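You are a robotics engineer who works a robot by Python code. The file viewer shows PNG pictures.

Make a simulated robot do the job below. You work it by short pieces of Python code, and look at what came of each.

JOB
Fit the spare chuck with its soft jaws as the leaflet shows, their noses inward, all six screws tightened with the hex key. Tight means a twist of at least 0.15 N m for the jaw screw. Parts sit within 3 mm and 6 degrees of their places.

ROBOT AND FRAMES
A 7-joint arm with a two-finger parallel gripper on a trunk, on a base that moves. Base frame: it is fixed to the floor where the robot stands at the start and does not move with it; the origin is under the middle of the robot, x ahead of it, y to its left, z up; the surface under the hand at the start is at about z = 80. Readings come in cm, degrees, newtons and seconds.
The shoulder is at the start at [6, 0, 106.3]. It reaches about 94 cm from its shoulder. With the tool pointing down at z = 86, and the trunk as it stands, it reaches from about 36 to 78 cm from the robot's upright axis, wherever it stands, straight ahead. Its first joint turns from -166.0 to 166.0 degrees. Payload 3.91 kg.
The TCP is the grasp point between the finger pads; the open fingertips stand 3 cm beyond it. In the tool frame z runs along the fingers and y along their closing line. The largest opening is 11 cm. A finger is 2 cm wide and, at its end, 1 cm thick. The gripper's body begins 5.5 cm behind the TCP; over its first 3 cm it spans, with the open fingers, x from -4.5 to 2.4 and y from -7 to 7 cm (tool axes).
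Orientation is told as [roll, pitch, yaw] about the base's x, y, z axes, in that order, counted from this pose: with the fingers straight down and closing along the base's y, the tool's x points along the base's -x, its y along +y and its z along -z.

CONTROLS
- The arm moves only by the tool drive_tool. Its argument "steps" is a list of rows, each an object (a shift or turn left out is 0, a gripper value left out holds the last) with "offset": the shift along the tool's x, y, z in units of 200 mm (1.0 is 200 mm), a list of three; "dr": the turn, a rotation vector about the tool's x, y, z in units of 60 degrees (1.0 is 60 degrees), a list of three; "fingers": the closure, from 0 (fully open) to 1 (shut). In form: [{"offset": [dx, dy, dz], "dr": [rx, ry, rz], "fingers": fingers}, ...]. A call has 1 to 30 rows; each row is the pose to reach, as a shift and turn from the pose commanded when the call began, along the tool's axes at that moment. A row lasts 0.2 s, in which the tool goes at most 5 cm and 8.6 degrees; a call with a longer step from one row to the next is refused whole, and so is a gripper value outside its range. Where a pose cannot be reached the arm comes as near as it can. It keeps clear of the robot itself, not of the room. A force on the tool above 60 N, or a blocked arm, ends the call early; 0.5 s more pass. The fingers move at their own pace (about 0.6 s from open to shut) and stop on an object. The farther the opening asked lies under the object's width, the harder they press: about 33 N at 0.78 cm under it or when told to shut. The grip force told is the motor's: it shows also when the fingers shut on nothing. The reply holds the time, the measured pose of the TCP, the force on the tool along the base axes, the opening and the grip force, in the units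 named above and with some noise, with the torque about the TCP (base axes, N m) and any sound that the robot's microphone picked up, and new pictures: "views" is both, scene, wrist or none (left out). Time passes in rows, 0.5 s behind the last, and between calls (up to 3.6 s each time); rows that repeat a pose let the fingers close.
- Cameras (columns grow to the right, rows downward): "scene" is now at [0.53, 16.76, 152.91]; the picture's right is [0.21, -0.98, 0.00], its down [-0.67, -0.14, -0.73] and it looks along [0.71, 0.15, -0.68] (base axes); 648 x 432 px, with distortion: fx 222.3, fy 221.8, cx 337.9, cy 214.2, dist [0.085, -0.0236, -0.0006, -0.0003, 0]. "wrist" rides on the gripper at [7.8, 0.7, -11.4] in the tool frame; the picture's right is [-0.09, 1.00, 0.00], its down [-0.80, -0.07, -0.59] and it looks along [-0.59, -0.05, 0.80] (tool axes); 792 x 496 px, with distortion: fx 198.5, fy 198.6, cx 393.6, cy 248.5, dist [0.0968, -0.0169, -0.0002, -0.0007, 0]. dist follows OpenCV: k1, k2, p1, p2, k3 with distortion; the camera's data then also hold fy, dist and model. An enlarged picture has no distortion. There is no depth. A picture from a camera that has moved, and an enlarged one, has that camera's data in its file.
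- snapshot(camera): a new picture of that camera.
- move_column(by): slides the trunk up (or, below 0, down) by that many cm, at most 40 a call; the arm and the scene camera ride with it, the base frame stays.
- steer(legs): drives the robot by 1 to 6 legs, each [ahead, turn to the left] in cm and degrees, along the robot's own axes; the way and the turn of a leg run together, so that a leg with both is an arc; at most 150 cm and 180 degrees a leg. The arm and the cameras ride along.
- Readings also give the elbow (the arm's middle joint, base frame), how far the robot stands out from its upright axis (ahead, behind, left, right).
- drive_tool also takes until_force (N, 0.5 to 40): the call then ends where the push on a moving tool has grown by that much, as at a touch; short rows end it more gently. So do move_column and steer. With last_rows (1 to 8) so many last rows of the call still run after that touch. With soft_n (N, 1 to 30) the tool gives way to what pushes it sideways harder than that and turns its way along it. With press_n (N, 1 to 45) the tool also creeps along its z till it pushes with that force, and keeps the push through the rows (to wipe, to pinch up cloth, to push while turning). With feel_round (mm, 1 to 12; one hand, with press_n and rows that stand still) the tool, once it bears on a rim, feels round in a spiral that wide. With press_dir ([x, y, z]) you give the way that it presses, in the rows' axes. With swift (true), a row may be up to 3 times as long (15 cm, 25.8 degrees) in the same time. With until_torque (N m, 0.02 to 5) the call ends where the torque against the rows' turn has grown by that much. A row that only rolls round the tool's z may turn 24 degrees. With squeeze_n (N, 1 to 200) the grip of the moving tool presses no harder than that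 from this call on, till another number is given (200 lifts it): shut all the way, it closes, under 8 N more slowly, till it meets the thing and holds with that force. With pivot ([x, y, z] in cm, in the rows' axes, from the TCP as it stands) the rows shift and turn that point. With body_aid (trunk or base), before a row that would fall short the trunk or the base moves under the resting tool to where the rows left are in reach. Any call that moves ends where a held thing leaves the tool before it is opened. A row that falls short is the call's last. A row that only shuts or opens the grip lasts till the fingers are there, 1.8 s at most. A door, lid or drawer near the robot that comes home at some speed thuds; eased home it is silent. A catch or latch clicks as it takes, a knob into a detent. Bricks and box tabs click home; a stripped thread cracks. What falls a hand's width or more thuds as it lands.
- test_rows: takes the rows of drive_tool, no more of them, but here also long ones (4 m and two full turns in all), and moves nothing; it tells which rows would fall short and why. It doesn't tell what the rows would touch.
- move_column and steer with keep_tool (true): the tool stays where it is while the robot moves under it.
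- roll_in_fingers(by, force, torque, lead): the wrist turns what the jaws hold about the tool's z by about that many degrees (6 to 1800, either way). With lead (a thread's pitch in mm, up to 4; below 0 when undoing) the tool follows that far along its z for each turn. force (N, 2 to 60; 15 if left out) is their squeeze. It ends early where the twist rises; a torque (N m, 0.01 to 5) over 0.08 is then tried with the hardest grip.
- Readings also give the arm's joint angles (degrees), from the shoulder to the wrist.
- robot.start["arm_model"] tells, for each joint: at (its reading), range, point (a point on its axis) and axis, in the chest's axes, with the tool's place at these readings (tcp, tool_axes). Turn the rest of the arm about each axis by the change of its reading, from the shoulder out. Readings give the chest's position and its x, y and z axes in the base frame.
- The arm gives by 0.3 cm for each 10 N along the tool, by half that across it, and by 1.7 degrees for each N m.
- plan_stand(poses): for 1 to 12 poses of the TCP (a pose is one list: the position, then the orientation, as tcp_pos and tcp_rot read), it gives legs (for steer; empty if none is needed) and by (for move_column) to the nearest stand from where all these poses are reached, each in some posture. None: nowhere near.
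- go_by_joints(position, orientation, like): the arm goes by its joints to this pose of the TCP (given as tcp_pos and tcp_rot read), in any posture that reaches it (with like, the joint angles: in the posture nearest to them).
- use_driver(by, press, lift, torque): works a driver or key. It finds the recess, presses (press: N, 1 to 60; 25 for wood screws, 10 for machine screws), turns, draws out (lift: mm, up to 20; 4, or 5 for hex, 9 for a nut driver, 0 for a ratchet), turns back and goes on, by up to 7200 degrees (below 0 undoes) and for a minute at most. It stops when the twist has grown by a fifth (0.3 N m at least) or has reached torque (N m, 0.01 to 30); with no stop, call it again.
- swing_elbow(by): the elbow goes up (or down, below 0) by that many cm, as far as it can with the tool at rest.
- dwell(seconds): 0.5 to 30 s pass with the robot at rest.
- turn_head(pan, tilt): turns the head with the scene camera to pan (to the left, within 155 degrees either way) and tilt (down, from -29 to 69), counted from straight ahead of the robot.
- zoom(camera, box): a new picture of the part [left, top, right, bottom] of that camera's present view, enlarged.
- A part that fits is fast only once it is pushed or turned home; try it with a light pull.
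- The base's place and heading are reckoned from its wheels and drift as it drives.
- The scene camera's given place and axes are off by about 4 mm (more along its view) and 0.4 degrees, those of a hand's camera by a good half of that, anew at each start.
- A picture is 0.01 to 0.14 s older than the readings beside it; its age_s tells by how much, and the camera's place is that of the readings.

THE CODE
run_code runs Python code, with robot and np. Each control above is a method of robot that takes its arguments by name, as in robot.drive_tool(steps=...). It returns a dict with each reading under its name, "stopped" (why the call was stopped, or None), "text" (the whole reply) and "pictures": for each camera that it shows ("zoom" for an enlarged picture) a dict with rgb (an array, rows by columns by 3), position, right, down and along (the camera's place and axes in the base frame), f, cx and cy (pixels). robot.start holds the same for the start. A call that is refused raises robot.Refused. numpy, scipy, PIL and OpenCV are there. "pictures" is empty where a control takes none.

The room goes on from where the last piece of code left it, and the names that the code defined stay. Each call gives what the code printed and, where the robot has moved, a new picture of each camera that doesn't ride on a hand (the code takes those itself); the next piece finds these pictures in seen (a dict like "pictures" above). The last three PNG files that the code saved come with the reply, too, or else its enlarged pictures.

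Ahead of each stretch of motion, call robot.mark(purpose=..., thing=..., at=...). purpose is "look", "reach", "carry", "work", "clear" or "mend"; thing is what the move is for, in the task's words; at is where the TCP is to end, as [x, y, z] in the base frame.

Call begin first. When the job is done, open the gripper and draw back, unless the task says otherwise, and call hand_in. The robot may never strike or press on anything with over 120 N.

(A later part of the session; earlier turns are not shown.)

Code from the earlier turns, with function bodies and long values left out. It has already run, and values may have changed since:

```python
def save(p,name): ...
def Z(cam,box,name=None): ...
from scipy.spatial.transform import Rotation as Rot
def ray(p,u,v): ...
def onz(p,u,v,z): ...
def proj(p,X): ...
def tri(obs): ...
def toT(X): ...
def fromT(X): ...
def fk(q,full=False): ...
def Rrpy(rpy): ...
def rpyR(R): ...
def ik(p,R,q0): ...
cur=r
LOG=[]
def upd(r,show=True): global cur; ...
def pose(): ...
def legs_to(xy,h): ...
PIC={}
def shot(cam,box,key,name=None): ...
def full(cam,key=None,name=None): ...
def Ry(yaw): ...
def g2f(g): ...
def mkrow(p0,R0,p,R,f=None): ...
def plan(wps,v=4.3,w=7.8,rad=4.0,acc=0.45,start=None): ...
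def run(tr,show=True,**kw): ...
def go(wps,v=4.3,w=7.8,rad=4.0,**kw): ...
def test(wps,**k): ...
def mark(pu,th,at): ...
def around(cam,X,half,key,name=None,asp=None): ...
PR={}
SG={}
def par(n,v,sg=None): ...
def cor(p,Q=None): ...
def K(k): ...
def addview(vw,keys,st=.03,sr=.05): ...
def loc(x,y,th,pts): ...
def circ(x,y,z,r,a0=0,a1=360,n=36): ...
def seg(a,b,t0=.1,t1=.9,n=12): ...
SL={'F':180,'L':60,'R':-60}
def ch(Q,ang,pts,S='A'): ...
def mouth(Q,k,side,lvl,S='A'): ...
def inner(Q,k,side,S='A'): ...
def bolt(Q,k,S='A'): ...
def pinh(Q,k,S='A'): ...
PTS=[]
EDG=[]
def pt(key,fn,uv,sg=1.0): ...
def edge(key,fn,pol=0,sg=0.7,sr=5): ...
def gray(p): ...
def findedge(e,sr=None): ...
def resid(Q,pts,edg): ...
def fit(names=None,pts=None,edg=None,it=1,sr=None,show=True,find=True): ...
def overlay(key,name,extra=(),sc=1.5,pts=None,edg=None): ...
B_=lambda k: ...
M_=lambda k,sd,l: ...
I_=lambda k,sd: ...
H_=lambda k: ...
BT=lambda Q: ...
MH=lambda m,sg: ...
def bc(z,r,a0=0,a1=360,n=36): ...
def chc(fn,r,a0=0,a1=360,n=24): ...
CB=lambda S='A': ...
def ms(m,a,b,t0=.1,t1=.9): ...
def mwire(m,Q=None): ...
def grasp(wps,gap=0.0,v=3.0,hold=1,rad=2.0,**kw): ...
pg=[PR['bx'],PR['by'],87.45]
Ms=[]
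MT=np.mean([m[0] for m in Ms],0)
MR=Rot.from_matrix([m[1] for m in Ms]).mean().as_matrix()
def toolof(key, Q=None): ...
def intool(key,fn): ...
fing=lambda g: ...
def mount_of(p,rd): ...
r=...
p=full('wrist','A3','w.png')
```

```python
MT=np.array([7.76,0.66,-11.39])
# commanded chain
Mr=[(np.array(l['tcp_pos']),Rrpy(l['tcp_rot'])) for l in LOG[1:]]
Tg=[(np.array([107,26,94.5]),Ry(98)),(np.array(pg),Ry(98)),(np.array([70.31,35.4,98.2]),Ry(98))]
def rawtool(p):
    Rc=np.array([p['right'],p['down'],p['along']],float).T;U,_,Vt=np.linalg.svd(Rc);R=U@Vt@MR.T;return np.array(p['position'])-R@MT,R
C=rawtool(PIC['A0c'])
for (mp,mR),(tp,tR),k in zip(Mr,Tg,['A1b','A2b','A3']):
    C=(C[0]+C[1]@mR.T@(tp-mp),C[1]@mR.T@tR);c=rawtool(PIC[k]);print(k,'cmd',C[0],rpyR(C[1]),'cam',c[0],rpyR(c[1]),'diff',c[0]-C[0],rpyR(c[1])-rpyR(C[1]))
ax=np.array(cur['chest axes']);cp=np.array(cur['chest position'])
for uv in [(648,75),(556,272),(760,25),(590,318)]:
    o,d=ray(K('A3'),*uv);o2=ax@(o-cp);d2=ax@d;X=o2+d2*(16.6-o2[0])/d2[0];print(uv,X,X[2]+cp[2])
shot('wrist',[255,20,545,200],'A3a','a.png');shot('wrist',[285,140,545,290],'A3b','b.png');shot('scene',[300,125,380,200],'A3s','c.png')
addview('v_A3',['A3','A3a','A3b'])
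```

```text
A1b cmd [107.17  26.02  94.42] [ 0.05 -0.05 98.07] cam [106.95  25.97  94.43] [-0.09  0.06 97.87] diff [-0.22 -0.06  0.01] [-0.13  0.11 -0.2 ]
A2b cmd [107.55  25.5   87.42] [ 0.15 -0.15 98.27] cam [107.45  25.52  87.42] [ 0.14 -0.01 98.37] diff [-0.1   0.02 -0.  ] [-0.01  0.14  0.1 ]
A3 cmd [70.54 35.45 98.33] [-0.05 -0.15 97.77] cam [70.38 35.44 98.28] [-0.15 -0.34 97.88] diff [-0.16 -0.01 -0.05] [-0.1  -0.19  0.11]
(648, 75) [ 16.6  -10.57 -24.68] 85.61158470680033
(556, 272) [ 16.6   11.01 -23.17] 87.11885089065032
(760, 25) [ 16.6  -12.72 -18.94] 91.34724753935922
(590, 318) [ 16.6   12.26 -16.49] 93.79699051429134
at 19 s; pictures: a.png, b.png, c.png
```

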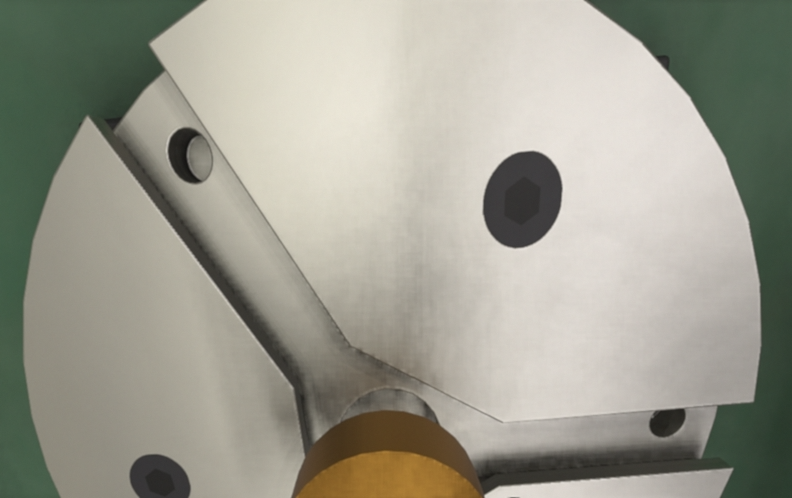

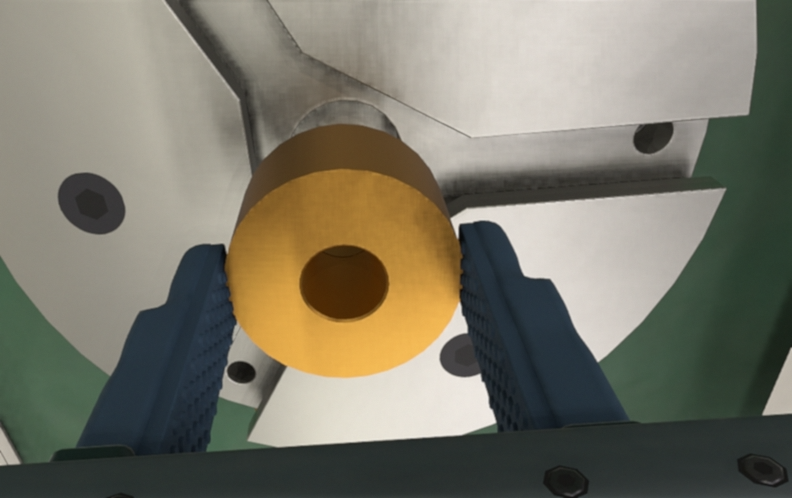

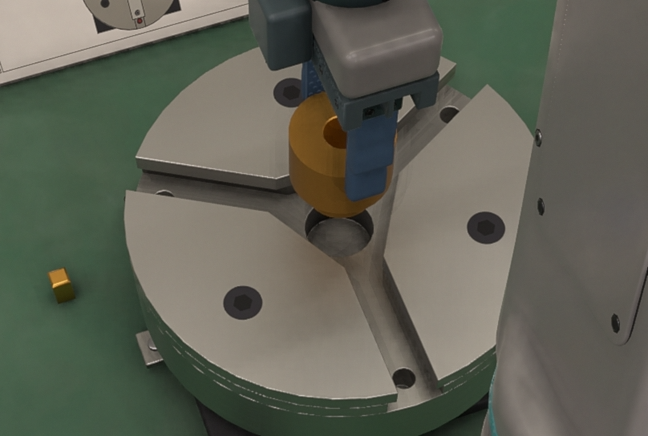

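```python
def slotedge(k,side,S='A',t0=.08,t1=.92): return lambda Q:seg(inner(Q,k,side,S)[0],mouth(Q,k,side,'t',S)[0],t0,t1,14)
n0=len(PTS)
for key,L in {'A3a':[(B_('R'),(522.5,199.5)),(M_('R',-1,'t'),(149,44)),(M_('R',1,'t'),(89,115)),(I_('R',-1),(351,347)),(I_('F',1),(504,422)),(M_('F',1,'t'),(754,402)),(M_('F',-1,'t'),(733,467)),(H_('R'),(190.5,155))],
 'A3b':[(B_('B'),(91,203)),(M_('L',-1,'t'),(248,440)),(H_('L'),(241,372))]}.items():
    for fn,uv in L: pt(key,fn,uv,1.5)
fit(['cxA','cyA','thA','zt','zf'],pts=PTS[n0:],edg=[])
edge('A3a',chc(B_('R'),'rbh'));edge('A3b',chc(B_('B'),'rbh'));edge('A3a',chc(H_('R'),'rph'),sr=3);edge('A3b',chc(H_('L'),'rph'),sr=3)
edge('A3b',chc(CB(),'rbore',-120,-45,12),sr=4)
for k,sd in [('R',-1),('R',1),('F',1),('F',-1)]: edge('A3a',slotedge(k,sd),sr=3)
for k,sd in [('R',-1),('R',1),('L',1),('L',-1)]: edge('A0c',slotedge(k,sd),sr=3)
for k,sd in [('F',1),('F',-1)]: edge('A0c2',slotedge(k,sd,t0=.05,t1=.5),sr=3)
par('hbx2',0,1);par('hbz2',1.9,1)
for a0,a1 in((-60,60),(125,235)): edge('A3b',intool('A3b',lambda Q,a0=a0,a1=a1:circ(Q['hbx2'],Q['hby'],Q['hbz2'],Q['br'],a0,a1,14)),sr=5)
for n in PR:
    if n.startswith('v_'): SG[n]=(0,.05 if '_t' in n else .1)
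fit(it=2)
print({n:round(PR[n],3) for n in PR if n.startswith('v_')})
overlay('A3a','a.png');overlay('A3b','b.png')
tp,tR=toolof('A3b');print(tp,rpyR(tR),'bush top',tp+tR@[PR['hbx2'],0,PR['hbz2']],'spigot',tp+tR@[PR['hbx2'],0,PR['hbz2']+5.1])
```

```text
rms 7.78 n 22
cxA=70.192±0.017  cyA=35.397±0.014  thA=7.275±0.092  zt=89.869±0.040  zf=87.721±0.093
rms 1.34 n 896
wrist_tx=-0.181±0.024  wrist_rx=0.208±0.068  wrist_ty=-0.110±0.118  wrist_ry=-0.214±0.086  wrist_tz=-0.061±0.149  wrist_rz=0.294±0.101  scene_tx=0.424±0.184  scene_rx=0.121±0.089  scene_ty=0.207±0.136  scene_ry=0.215±0.124  scene_tz=-0.285±0.220  scene_rz=0.414±0.114  cxA=70.242±0.046  cyA=35.298±0.064  thA=7.295±0.106  zt=89.898±0.187  zm=88.773±0.188  zf=87.701±0.189  R=12.461±0.023  hw=1.183±0.003  hW=1.678±0.012  ri=3.977±0.015  rb=8.508±0.014  rbh=1.089±0.003  rp=10.659±0.019  rph=0.647±0.005  rbore=2.054±0.006  bx=107.279±0.052  by=25.392±0.076  bz=85.344±0.194  br=2.911±0.008  bri=1.000±3.000  m1x=98.877±0.048  m1y=26.143±0.070  m1t=97.100±0.542  mz=83.734±0.194  md=2.211±0.018  bz2=82.000±2.000  tz=80.300±2.000  brs=2.000±2.000  ml=3.500±2.000  mw=1.100±2.000  mW=1.550±2.000  mf=0.900±2.000  hbx=0.133±0.062  hby=-0.002±0.010  hbz=1.974±0.185  hbx2=0.100±0.063  hbz2=2.016±0.186
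{'v_A0_tx': -0.018, 'v_A0_rx': -0.047, 'v_A0_ty': -0.036, 'v_A0_ry': -0.094, 'v_A0_tz': 0.003, 'v_A0_rz': -0.048, 'v_A1_tx': -0.017, 'v_A1_rx': 0.06, 'v_A1_ty': 0.003, 'v_A1_ry': -0.058, 'v_A1_tz': 0.044, 'v_A1_rz': 0.023, 'v_A2_tx': -0.0, 'v_A2_rx': -0.001, 'v_A2_ty': -0.0, 'v_A2_ry': -0.001, 'v_A2_tz': 0.0, 'v_A2_rz': 0.003, 'v_A3_tx': -0.014, 'v_A3_rx': 0.033, 'v_A3_ty': 0.028, 'v_A3_ry': 0.071, 'v_A3_tz': -0.049, 'v_A3_rz': 0.057}
[70.38 35.42 98.33] [-0.06 -0.32 97.88] bush top [70.39 35.34 96.31] spigot [70.39 35.37 91.21]
at 19 s; pictures: a.png, b.png
```

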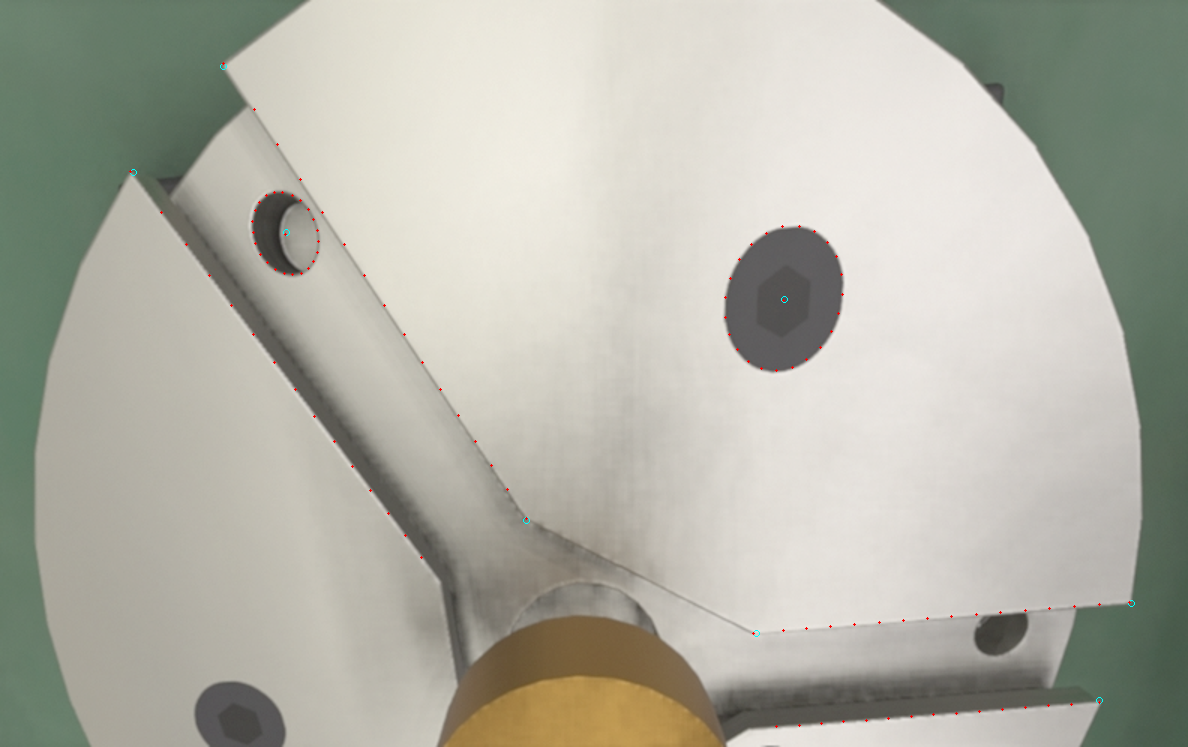

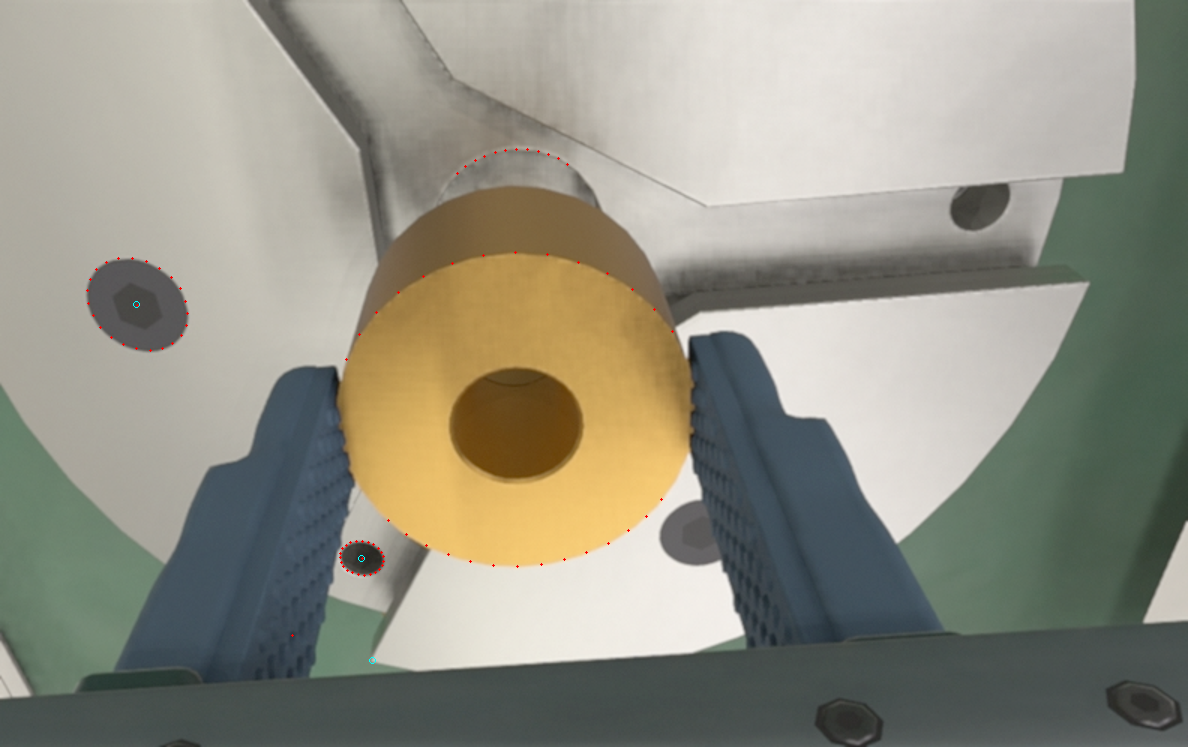

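```python
for i,(k,fn,uv,sg) in enumerate(PTS):
    if k=='A3b' and uv[0]==248: PTS[i]=(k,M_('L',1,'t'),uv,sg)
fit(it=1)
BASE=None
def pose():
    if BASE is not None: return BASE
    return rawtool(robot.snapshot(camera='wrist')['pictures']['wrist'])
def shot(cam,box,key,name=None):
    p=dict(Z(cam,[int(round(b)) for b in box]));p['cam']=cam;PIC[key]=p
    if name: save(p,name)
    return p
def full(cam,key=None,name=None):
    p=dict(robot.snapshot(camera=cam)['pictures'][cam]);p['cam']=cam
    if key: PIC[key]=p
    if name: save(p,name)
    return p
def run(tr,show=True,base=None,**kw):
    p0,R0=base if base is not None else pose()
    while tr:
        chk,tr=tr[:30],tr[30:]
        rows=[mkrow(p0,R0,p,R,None if g is None else g2f(g)) for p,R,g in chk]
        r=upd(robot.drive_tool(steps=rows,**kw),show)
        if r['stopped']: break
        p0,R0=chk[-1][:2]
    return r
def go(wps,v=4.3,w=7.8,rad=4.0,base=None,**kw):
    base=base if base is not None else pose()
    return run(plan(wps,v,w,rad,start=base),base=base,**kw)
def grasp(wps,gap=0.0,v=3.0,hold=1,rad=2.0,base=None,**kw):
    base=base if base is not None else pose()
    tr=plan(wps,v=v,rad=rad,start=base);p,R,g=tr[-1]
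    return run(tr+[(p,R,g)]*hold+[(p,R,gap)],base=base,**kw)
base=toolof('A3b');Rg=Ry(98)
xy=np.array([PR['cxA'],PR['cyA']])-(Rg@[PR['hbx2'],0,0])[:2];zs=PR['zf']+3.4+PR['hbz2'];print(xy,zs)
zz=list(np.arange(97.8,95.3,-.5))+list(np.arange(95.1,94.4,-.25))+[94.1,93.7,93.45,93.3,93.15,93.0,92.9]
run([(np.r_[xy,z],Rg,None) for z in zz],base=base,until_force=5)
around('wrist',[xy[0],xy[1],91],90,'A4b','a.png');shot('scene',[315,135,375,185],'A4s','b.png');print(pose()[0])
```

```text
rms 0.51 n 896
wrist_tx=-0.179±0.024  wrist_rx=0.203±0.068  wrist_ty=-0.111±0.118  wrist_ry=-0.220±0.086  wrist_tz=-0.061±0.149  wrist_rz=0.299±0.101  scene_tx=0.412±0.183  scene_rx=0.124±0.089  scene_ty=0.210±0.136  scene_ry=0.219±0.124  scene_tz=-0.280±0.220  scene_rz=0.422±0.114  cxA=70.244±0.046  cyA=35.302±0.064  thA=7.286±0.106  zt=89.897±0.187  zm=88.772±0.188  zf=87.703±0.189  R=12.460±0.023  hw=1.183±0.003  hW=1.678±0.012  ri=3.977±0.015  rb=8.509±0.014  rbh=1.089±0.003  rp=10.659±0.019  rph=0.647±0.005  rbore=2.054±0.006  bx=107.279±0.052  by=25.391±0.076  bz=85.346±0.194  br=2.911±0.008  bri=1.000±3.000  m1x=98.878±0.048  m1y=26.143±0.070  m1t=97.092±0.542  mz=83.735±0.194  md=2.211±0.018  bz2=82.000±2.000  tz=80.300±2.000  brs=2.000±2.000  ml=3.500±2.000  mw=1.100±2.000  mW=1.550±2.000  mf=0.900±2.000  hbx=0.133±0.062  hby=-0.001±0.010  hbz=1.972±0.185  hbx2=0.100±0.063  hbz2=2.013±0.186
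[70.23 35.4 ] 93.11638424709108
t 22.7 pos [70.19, 35.38, 93.02] rot [0.1, 0.1, 98.0] F [1.4, -1.1, -3.4] T [0.04, 0.06, 0.01] gap 5.57 gf 31.5 q [24.2, 20.8, 18.5, 138.7, -17.6, 22.4, -80.4] chz 110.29 STOP: None
  >> joints allow a turn about the tool's z of: [340.0, -140.0]
[70.18 35.3  93.2 ]
at 23 s; pictures: scene, a.png, b.png
```

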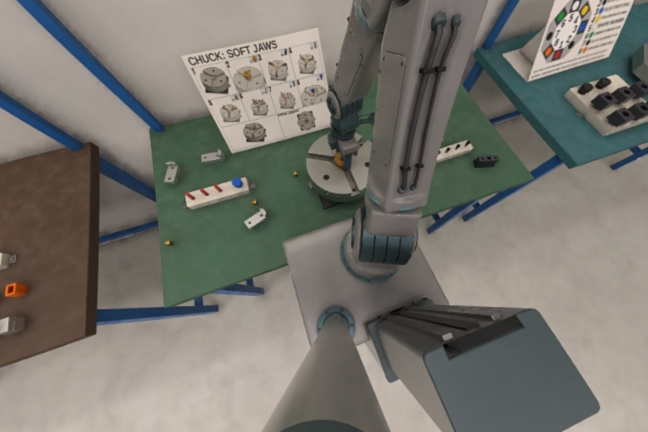

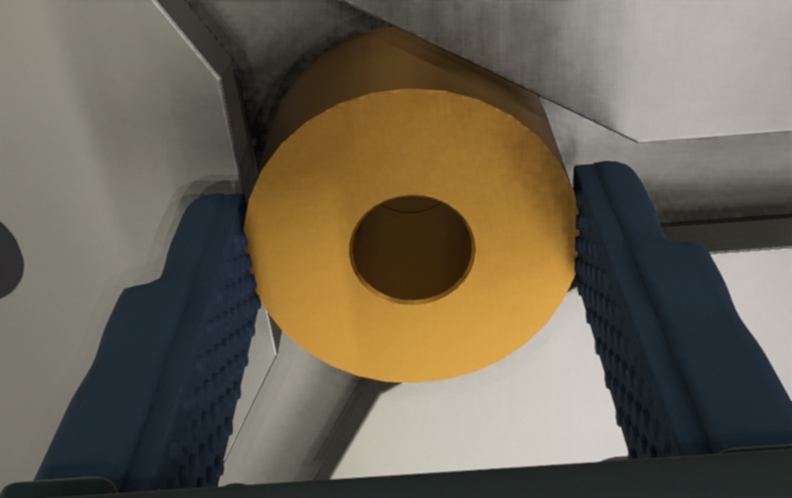

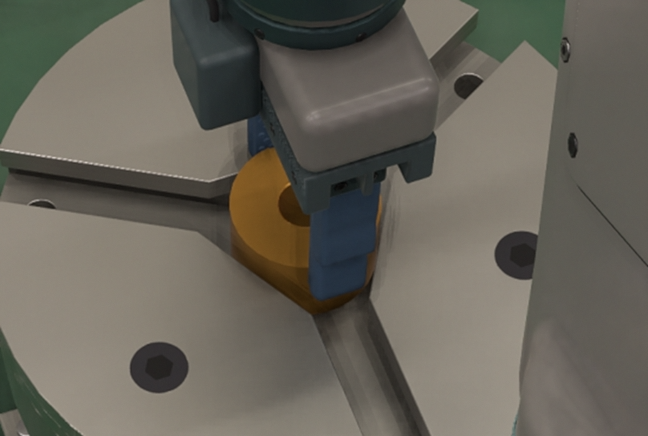

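```python
def rel(ds,gap=None,**kw):
    # shifts in base axes from the commanded pose
    p0,R0=pose();return run([(p0+np.array(d,float),R0,gap) for d in ds],base=(p0,R0),**kw)
mark('work','the brass bush',[70.23,35.4,92.9])
rel([[0,0,-.2],[0,0,-.4],[0,0,-.4],[0,0,-.4]])
print(pose()[0]);around('wrist',[xy[0],xy[1],91],90,'A5b','a.png')
```

```text
t 23.6 pos [70.17, 35.39, 93.01] rot [0.1, 0.1, 97.9] F [-0.2, 0.1, 3.9] T [0.07, 0.21, -0.03] gap 5.57 gf 31.6 q [24.2, 20.9, 18.5, 138.6, -17.6, 22.4, -80.3] chz 110.3 STOP: None
  >> mean force: [-0.49, -0.27, 6.55] | joints allow a turn about the tool's z of: [340.0, -140.0]
[70.16 35.3  93.19]
at 24 s; pictures: scene, a.png
```

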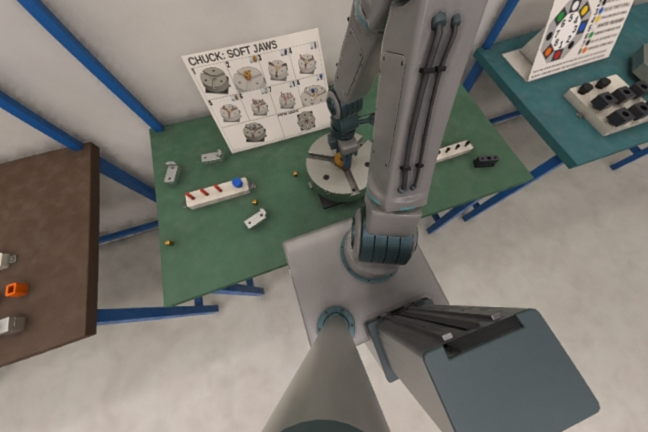

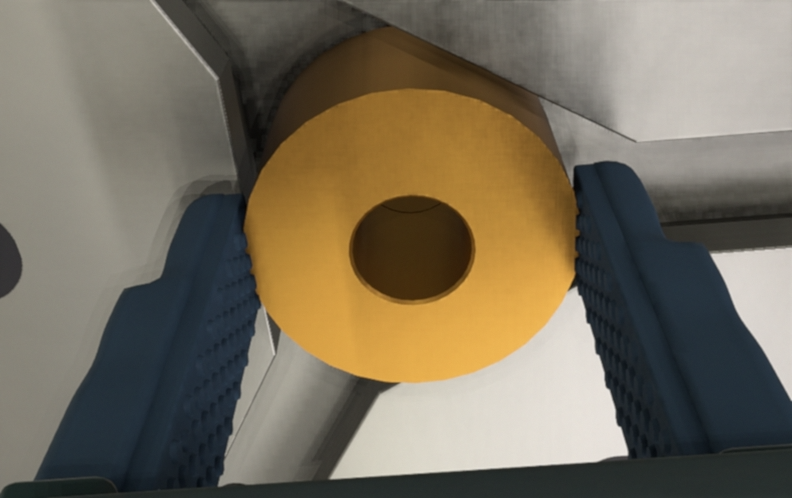

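```python
base=(np.array([70.23,35.4,92.55]),Ry(98));p1=np.array([70.2,35.35,93.2])
mark('clear','the brass bush',[70.2,35.35,97])
run([(p1,Ry(98),None),(p1,Ry(98),7.2)],base=base,show=False)
pm=np.array([PR['m1x'],PR['m1y'],90.0])
mark('reach','the first slider',[pm[0],pm[1],85.8])
go([([70.2,35.35,97.5],Ry(98),7.2),(fromT([14,-13.5,97]),Ry(97.5),5.0),([pm[0],pm[1],94],Ry(97.1)),(pm,Ry(97.1))],base=(p1,Ry(98)))
around('wrist',[pm[0],pm[1],82.5],75,'A6b','a.png');shot('scene',[300,125,380,200],'A6s','b.png');shot('wrist',[600,130,792,330],'A6c','c.png');print(pose()[0],rpyR(pose()[1]))
```

```text
t 27.7 pos [98.97, 26.03, 89.91] rot [0.0, 0.0, 97.0] F [0.1, 0.1, -0.1] T [0.02, -0.01, 0.01] gap 4.99 gf 0.1 q [26.3, 54.8, 16.8, 76.0, -17.6, 51.8, -94.2] chz 110.29 STOP: None
  >> joints allow a turn about the tool's z of: [310.0, -100.0]
[99.   26.08 89.82] [ 0.11 -0.   96.89]
at 28 s; pictures: scene, a.png, b.png, c.png
```

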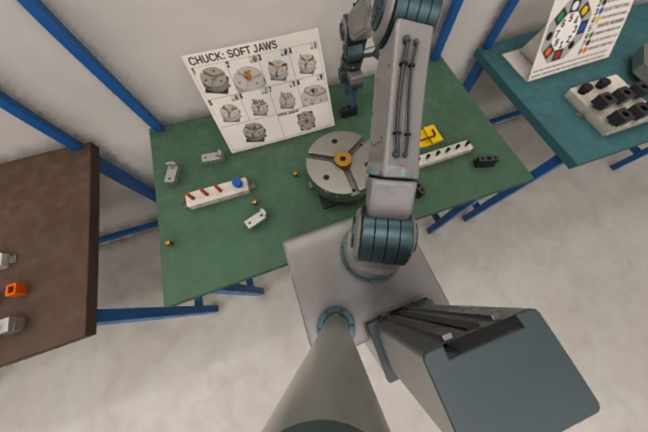

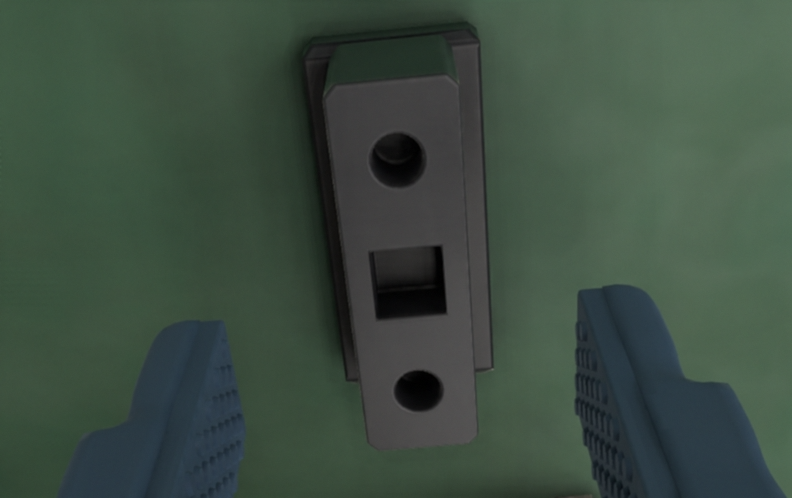

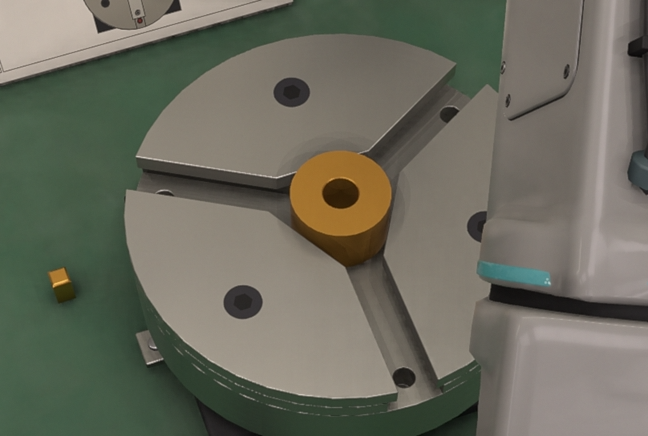

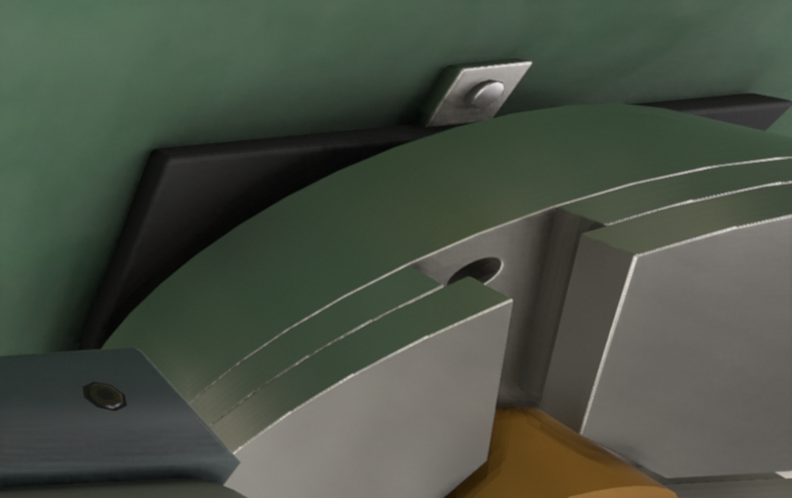

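```python
addview('v_A6',['A6b','A6c'],.05,.1)
par('mhr',.46,1);par('mp',.6,1)
def L_(m,fn): return lambda Q:loc(Q[m+'x'],Q[m+'y'],Q[m+'t'],fn(Q))
# slider's own curves, z measured in the world (top = mz)
def s_top(side,t0=.08,t1=.92): return lambda Q:seg([-Q['ml'],side*Q['mw'],Q['mz']],[Q['ml'],side*Q['mw'],Q['mz']],t0,t1)
def s_end(e): return lambda Q:seg([e*Q['ml'],-Q['mw'],Q['mz']],[e*Q['ml'],Q['mw'],Q['mz']],.15,.85,8)
def s_hole(e): return lambda Q:circ(e*Q['md'],0,Q['mz'],Q['mhr'],n=20)
def s_pk(i):
    c=[(1,1),(1,-1),(-1,-1),(-1,1),(1,1)]
    return lambda Q:seg([c[i][0]*Q['mp'],c[i][1]*Q['mp'],Q['mz']],[c[i+1][0]*Q['mp'],c[i+1][1]*Q['mp'],Q['mz']],.2,.8,6)
def s_fl(side,z,t0=.08,t1=.92): return lambda Q:seg([-Q['ml'],side*Q['mW'],Q['tz']+z*Q['mf']],[Q['ml'],side*Q['mW'],Q['tz']+z*Q['mf']],t0,t1)
def s_fe(e,z): return lambda Q:seg([e*Q['ml'],-Q['mW'],Q['tz']+z*Q['mf']],[e*Q['ml'],Q['mW'],Q['tz']+z*Q['mf']],.15,.85,8)
n0=len(PTS)
pt('A6b',MH('m1',-1),(398,159));pt('A6b',MH('m1',1),(419,390))
for fn,uv in [(M_('R',1,'t'),(512,300)),(M_('R',-1,'t'),(636,256)),(M_('R',1,'m'),(468,276)),(M_('R',-1,'m'),(582,234)),(M_('R',1,'M'),(445,286)),(M_('R',-1,'M'),(606,224)),(M_('R',1,'f'),(413,266)),(M_('R',-1,'f'),(558,207))]: pt('A6c',fn,uv,1.5)
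vn=lambda v:[v+'_'+a+b for a in 'tr' for b in 'xyz']
fit(['m1x','m1y','m1t','mz']+vn('v_A6'),edg=[])
for fn in [s_top(1),s_top(-1),s_end(1),s_end(-1),s_hole(1),s_hole(-1)]+[s_pk(i) for i in range(4)]: edge('A6b',L_('m1',fn),sr=4)
edge('A6b',L_('m1',s_fe(-1,0)),sr=4);edge('A6b',L_('m1',s_fl(1,1)),sr=5);edge('A6b',L_('m1',s_fl(-1,1)),sr=5)
for fn in [s_top(1,.1,.6),s_top(-1,.1,.6),s_end(-1),s_hole(-1),s_fe(-1,0),s_fl(-1,0)]+[s_pk(i) for i in range(4)]: edge('A1b2',L_('m1',fn),sr=4)
for fn in [s_top(1),s_top(-1),s_hole(1),s_hole(-1),s_fl(1,0),s_fl(1,1)]: edge('A0b',L_('m1',fn),sr=3);edge('A0sb',L_('m1',fn),sr=3)
fit(it=2)
overlay('A6b','a.png',mwire('m1'));overlay('A0b','b.png',sc=2);overlay('A6c','c.png')
```

```text
rms 1.02 n 144
m1x=98.876±0.014  m1y=26.144±0.013  m1t=97.082±0.277  mz=83.732±0.025
rms 0.67 n 1319
wrist_tx=-0.173±0.023  wrist_rx=0.216±0.060  wrist_ty=-0.120±0.117  wrist_ry=-0.237±0.078  wrist_tz=-0.086±0.148  wrist_rz=0.247±0.092  scene_tx=0.445±0.160  scene_rx=0.139±0.078  scene_ty=0.276±0.125  scene_ry=0.208±0.100  scene_tz=-0.268±0.214  scene_rz=0.375±0.104  cxA=70.219±0.043  cyA=35.302±0.061  thA=7.327±0.098  zt=89.851±0.184  zm=88.729±0.184  zf=87.671±0.185  R=12.480±0.021  hw=1.184±0.003  hW=1.677±0.010  ri=3.979±0.015  rb=8.516±0.013  rbh=1.090±0.003  rp=10.666±0.017  rph=0.647±0.005  rbore=2.056±0.006  bx=107.324±0.042  by=25.412±0.070  bz=85.274±0.189  br=2.925±0.008  bri=1.000±3.000  m1x=98.909±0.036  m1y=26.153±0.063  m1t=97.044±0.111  mz=83.662±0.187  md=2.207±0.005  bz2=82.000±2.000  tz=80.103±0.190  brs=2.000±2.000  ml=3.489±0.008  mw=1.079±0.003  mW=1.563±0.005  mf=0.900±0.018  hbx=0.121±0.060  hby=-0.002±0.010  hbz=2.023±0.183  hbx2=0.089±0.061  hbz2=2.064±0.184  mhr=0.447±0.003  mp=0.651±0.003
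at 28 s; pictures: a.png, b.png, c.png
```

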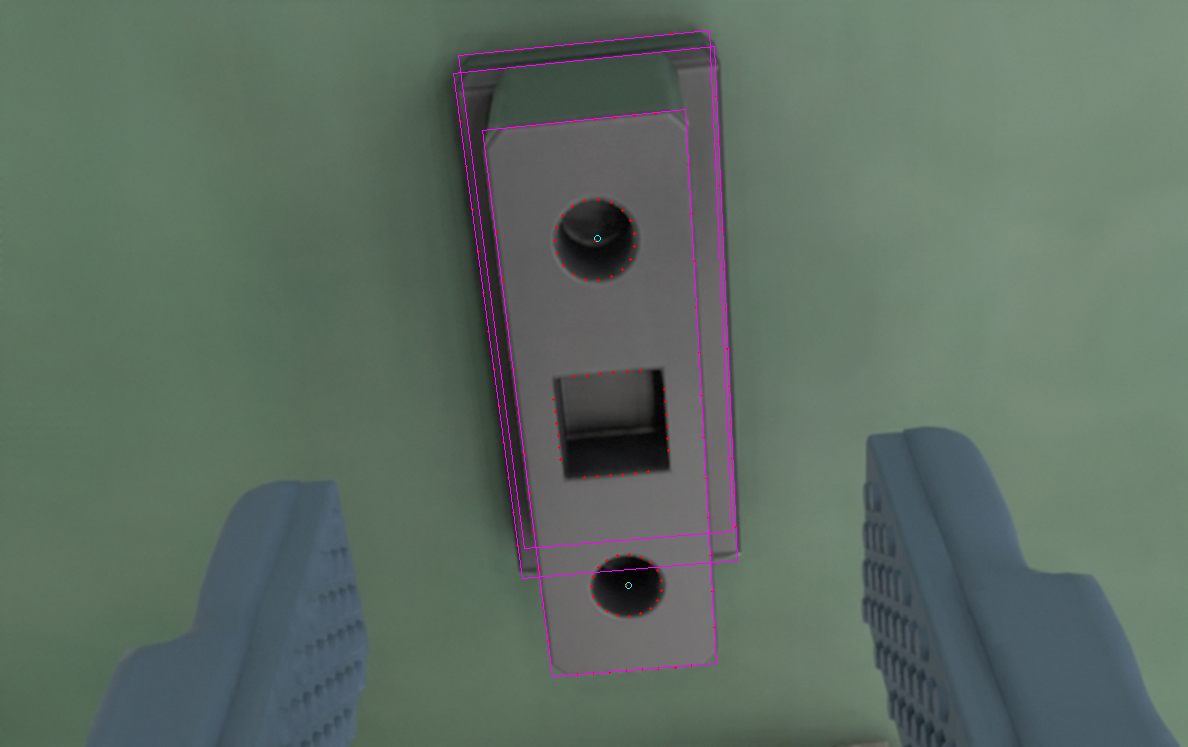

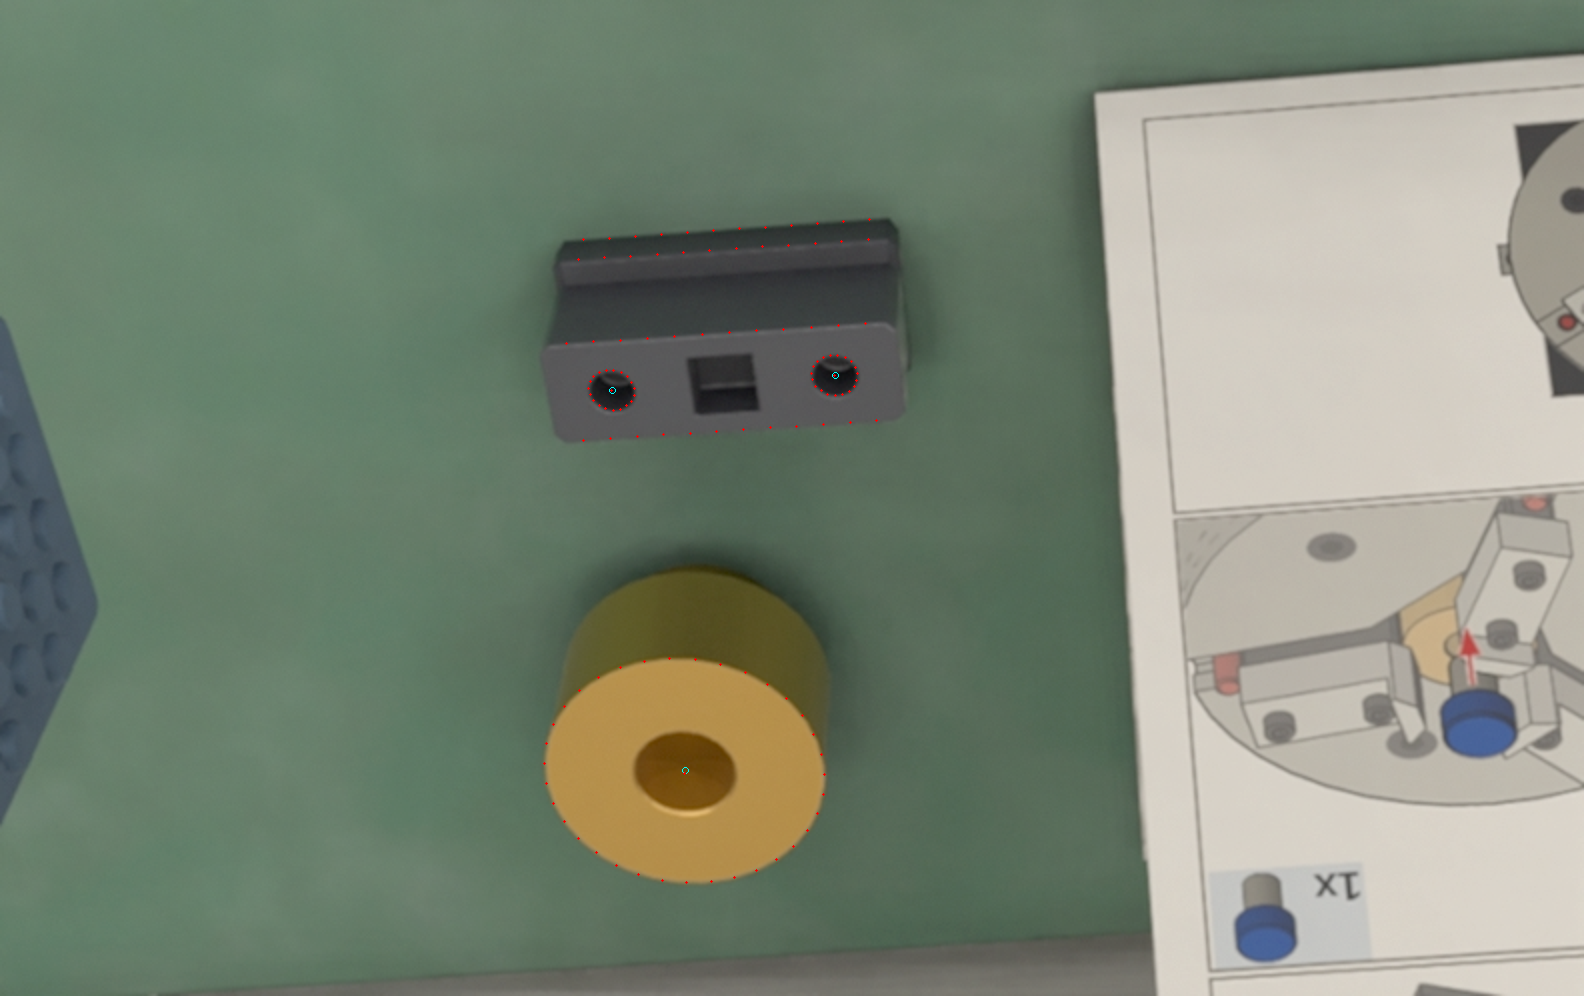

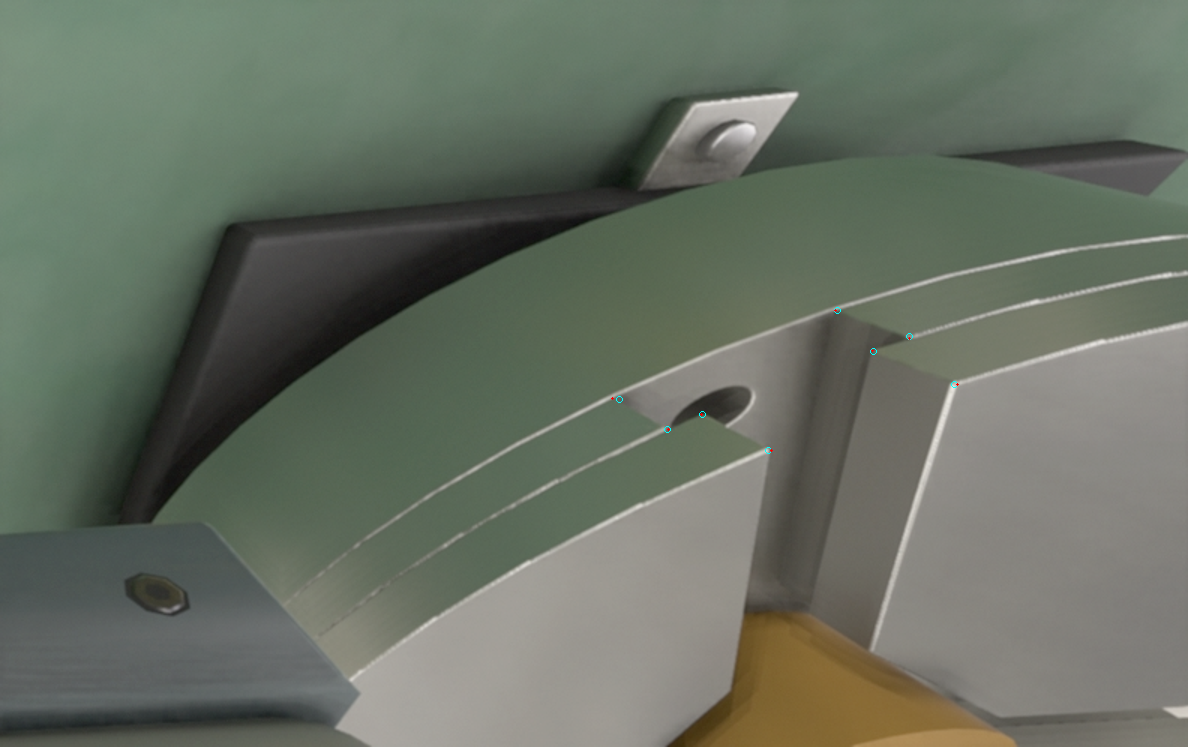

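```python
pg=np.array([PR['m1x'],PR['m1y'],85.5]);Rg=Ry(PR['m1t'])
grasp([([pg[0],pg[1],88],Rg,3.8),(pg,Rg)],base=toolof('A6b'))
around('wrist',[pg[0],pg[1],83],85,'A7b','a.png');print(pose()[0],rpyR(pose()[1]))
def slotp(k,r,z,S='A',side=0): return ch(PR,SL[k],[[r,side,z]],S)[0]
if 1.8<cur['finger_gap']<2.4:
    yw=PR['thA']+60;zi=85.5+PR['zf']-PR['tz']+0.08;pe=slotp('L',16.8,zi);print(pe)
    mark('carry','the first slider',slotp('L',6.4,zi))
    go([([pg[0]-.3,pg[1],93],Rg),(fromT([15,-12.5,98.5]),Ry(93)),(np.r_[pe[:2],98.5],Ry(yw)),(pe,Ry(yw))],base=(pg,Rg),rad=3)
    full('wrist','A8','w.png');print(pose()[0],rpyR(pose()[1]))
```

```text
t 29.4 pos [98.83, 26.19, 85.54] rot [0.0, 0.0, 97.4] F [0.5, 0.8, -0.4] T [-0.01, 0.05, 0.01] gap 2.17 gf 32.9 q [25.7, 58.7, 16.0, 76.0, -18.6, 47.9, -93.9] chz 110.29 STOP: None
  >> mean force: [0.24, 0.18, 0.02] | joints allow a turn about the tool's z of: [310.0, -100.0]
[98.94 26.18 85.59] [ 0.19  0.07 97.3 ]
[76.69 50.8  93.15]
t 32.8 pos [76.52, 50.71, 93.31] rot [-0.1, 0.2, 67.8] F [0.0, 0.8, -4.7] T [0.01, -0.02, 0.01] gap 2.18 gf 33.5 q [-1.8, 28.7, 14.4, 121.7, -13.7, 31.2, -33.5] chz 110.29 STOP: None
  >> joints allow a turn about the tool's z of: [270.0, -180.0]
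[76.49 50.74 93.35] [-0.07  0.15 67.74]
at 33 s; pictures: scene, a.png, w.png
```

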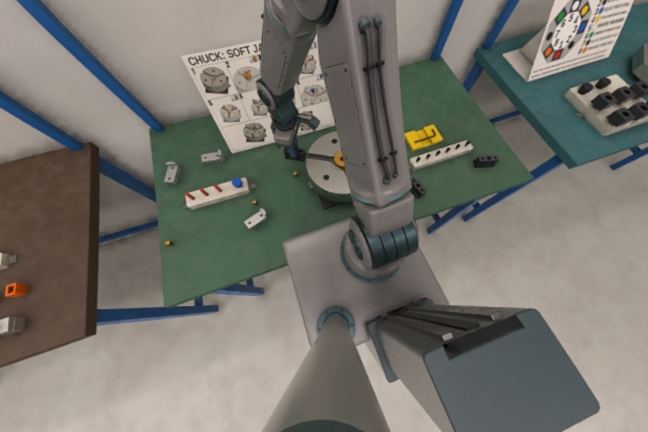

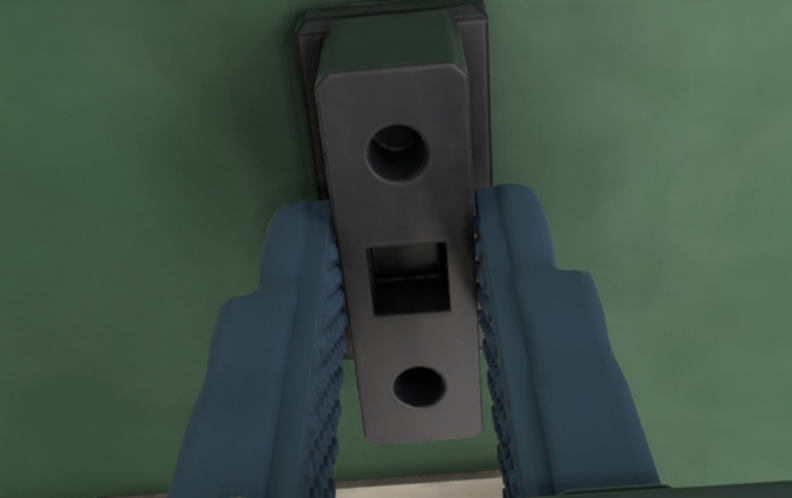

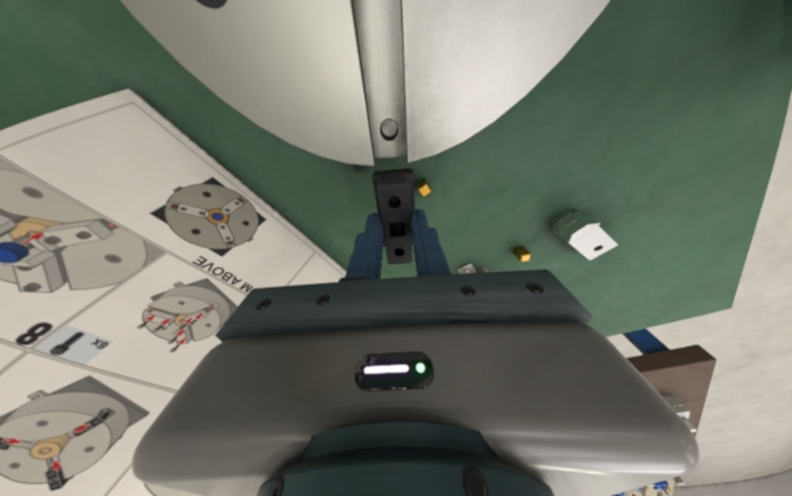

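```python
shot('wrist',[295,110,495,270],'A8a','a.png');shot('wrist',[130,0,620,180],'A8b','b.png');around('scene',slotp('L',13.5,89),30,'A8s','c.png')
addview('v_A7',['A7b'],.05,.1);addview('v_A8',['A8','A8a','A8b'],.05,.1)
```

```text
at 33 s; pictures: a.png, b.png, c.png
```

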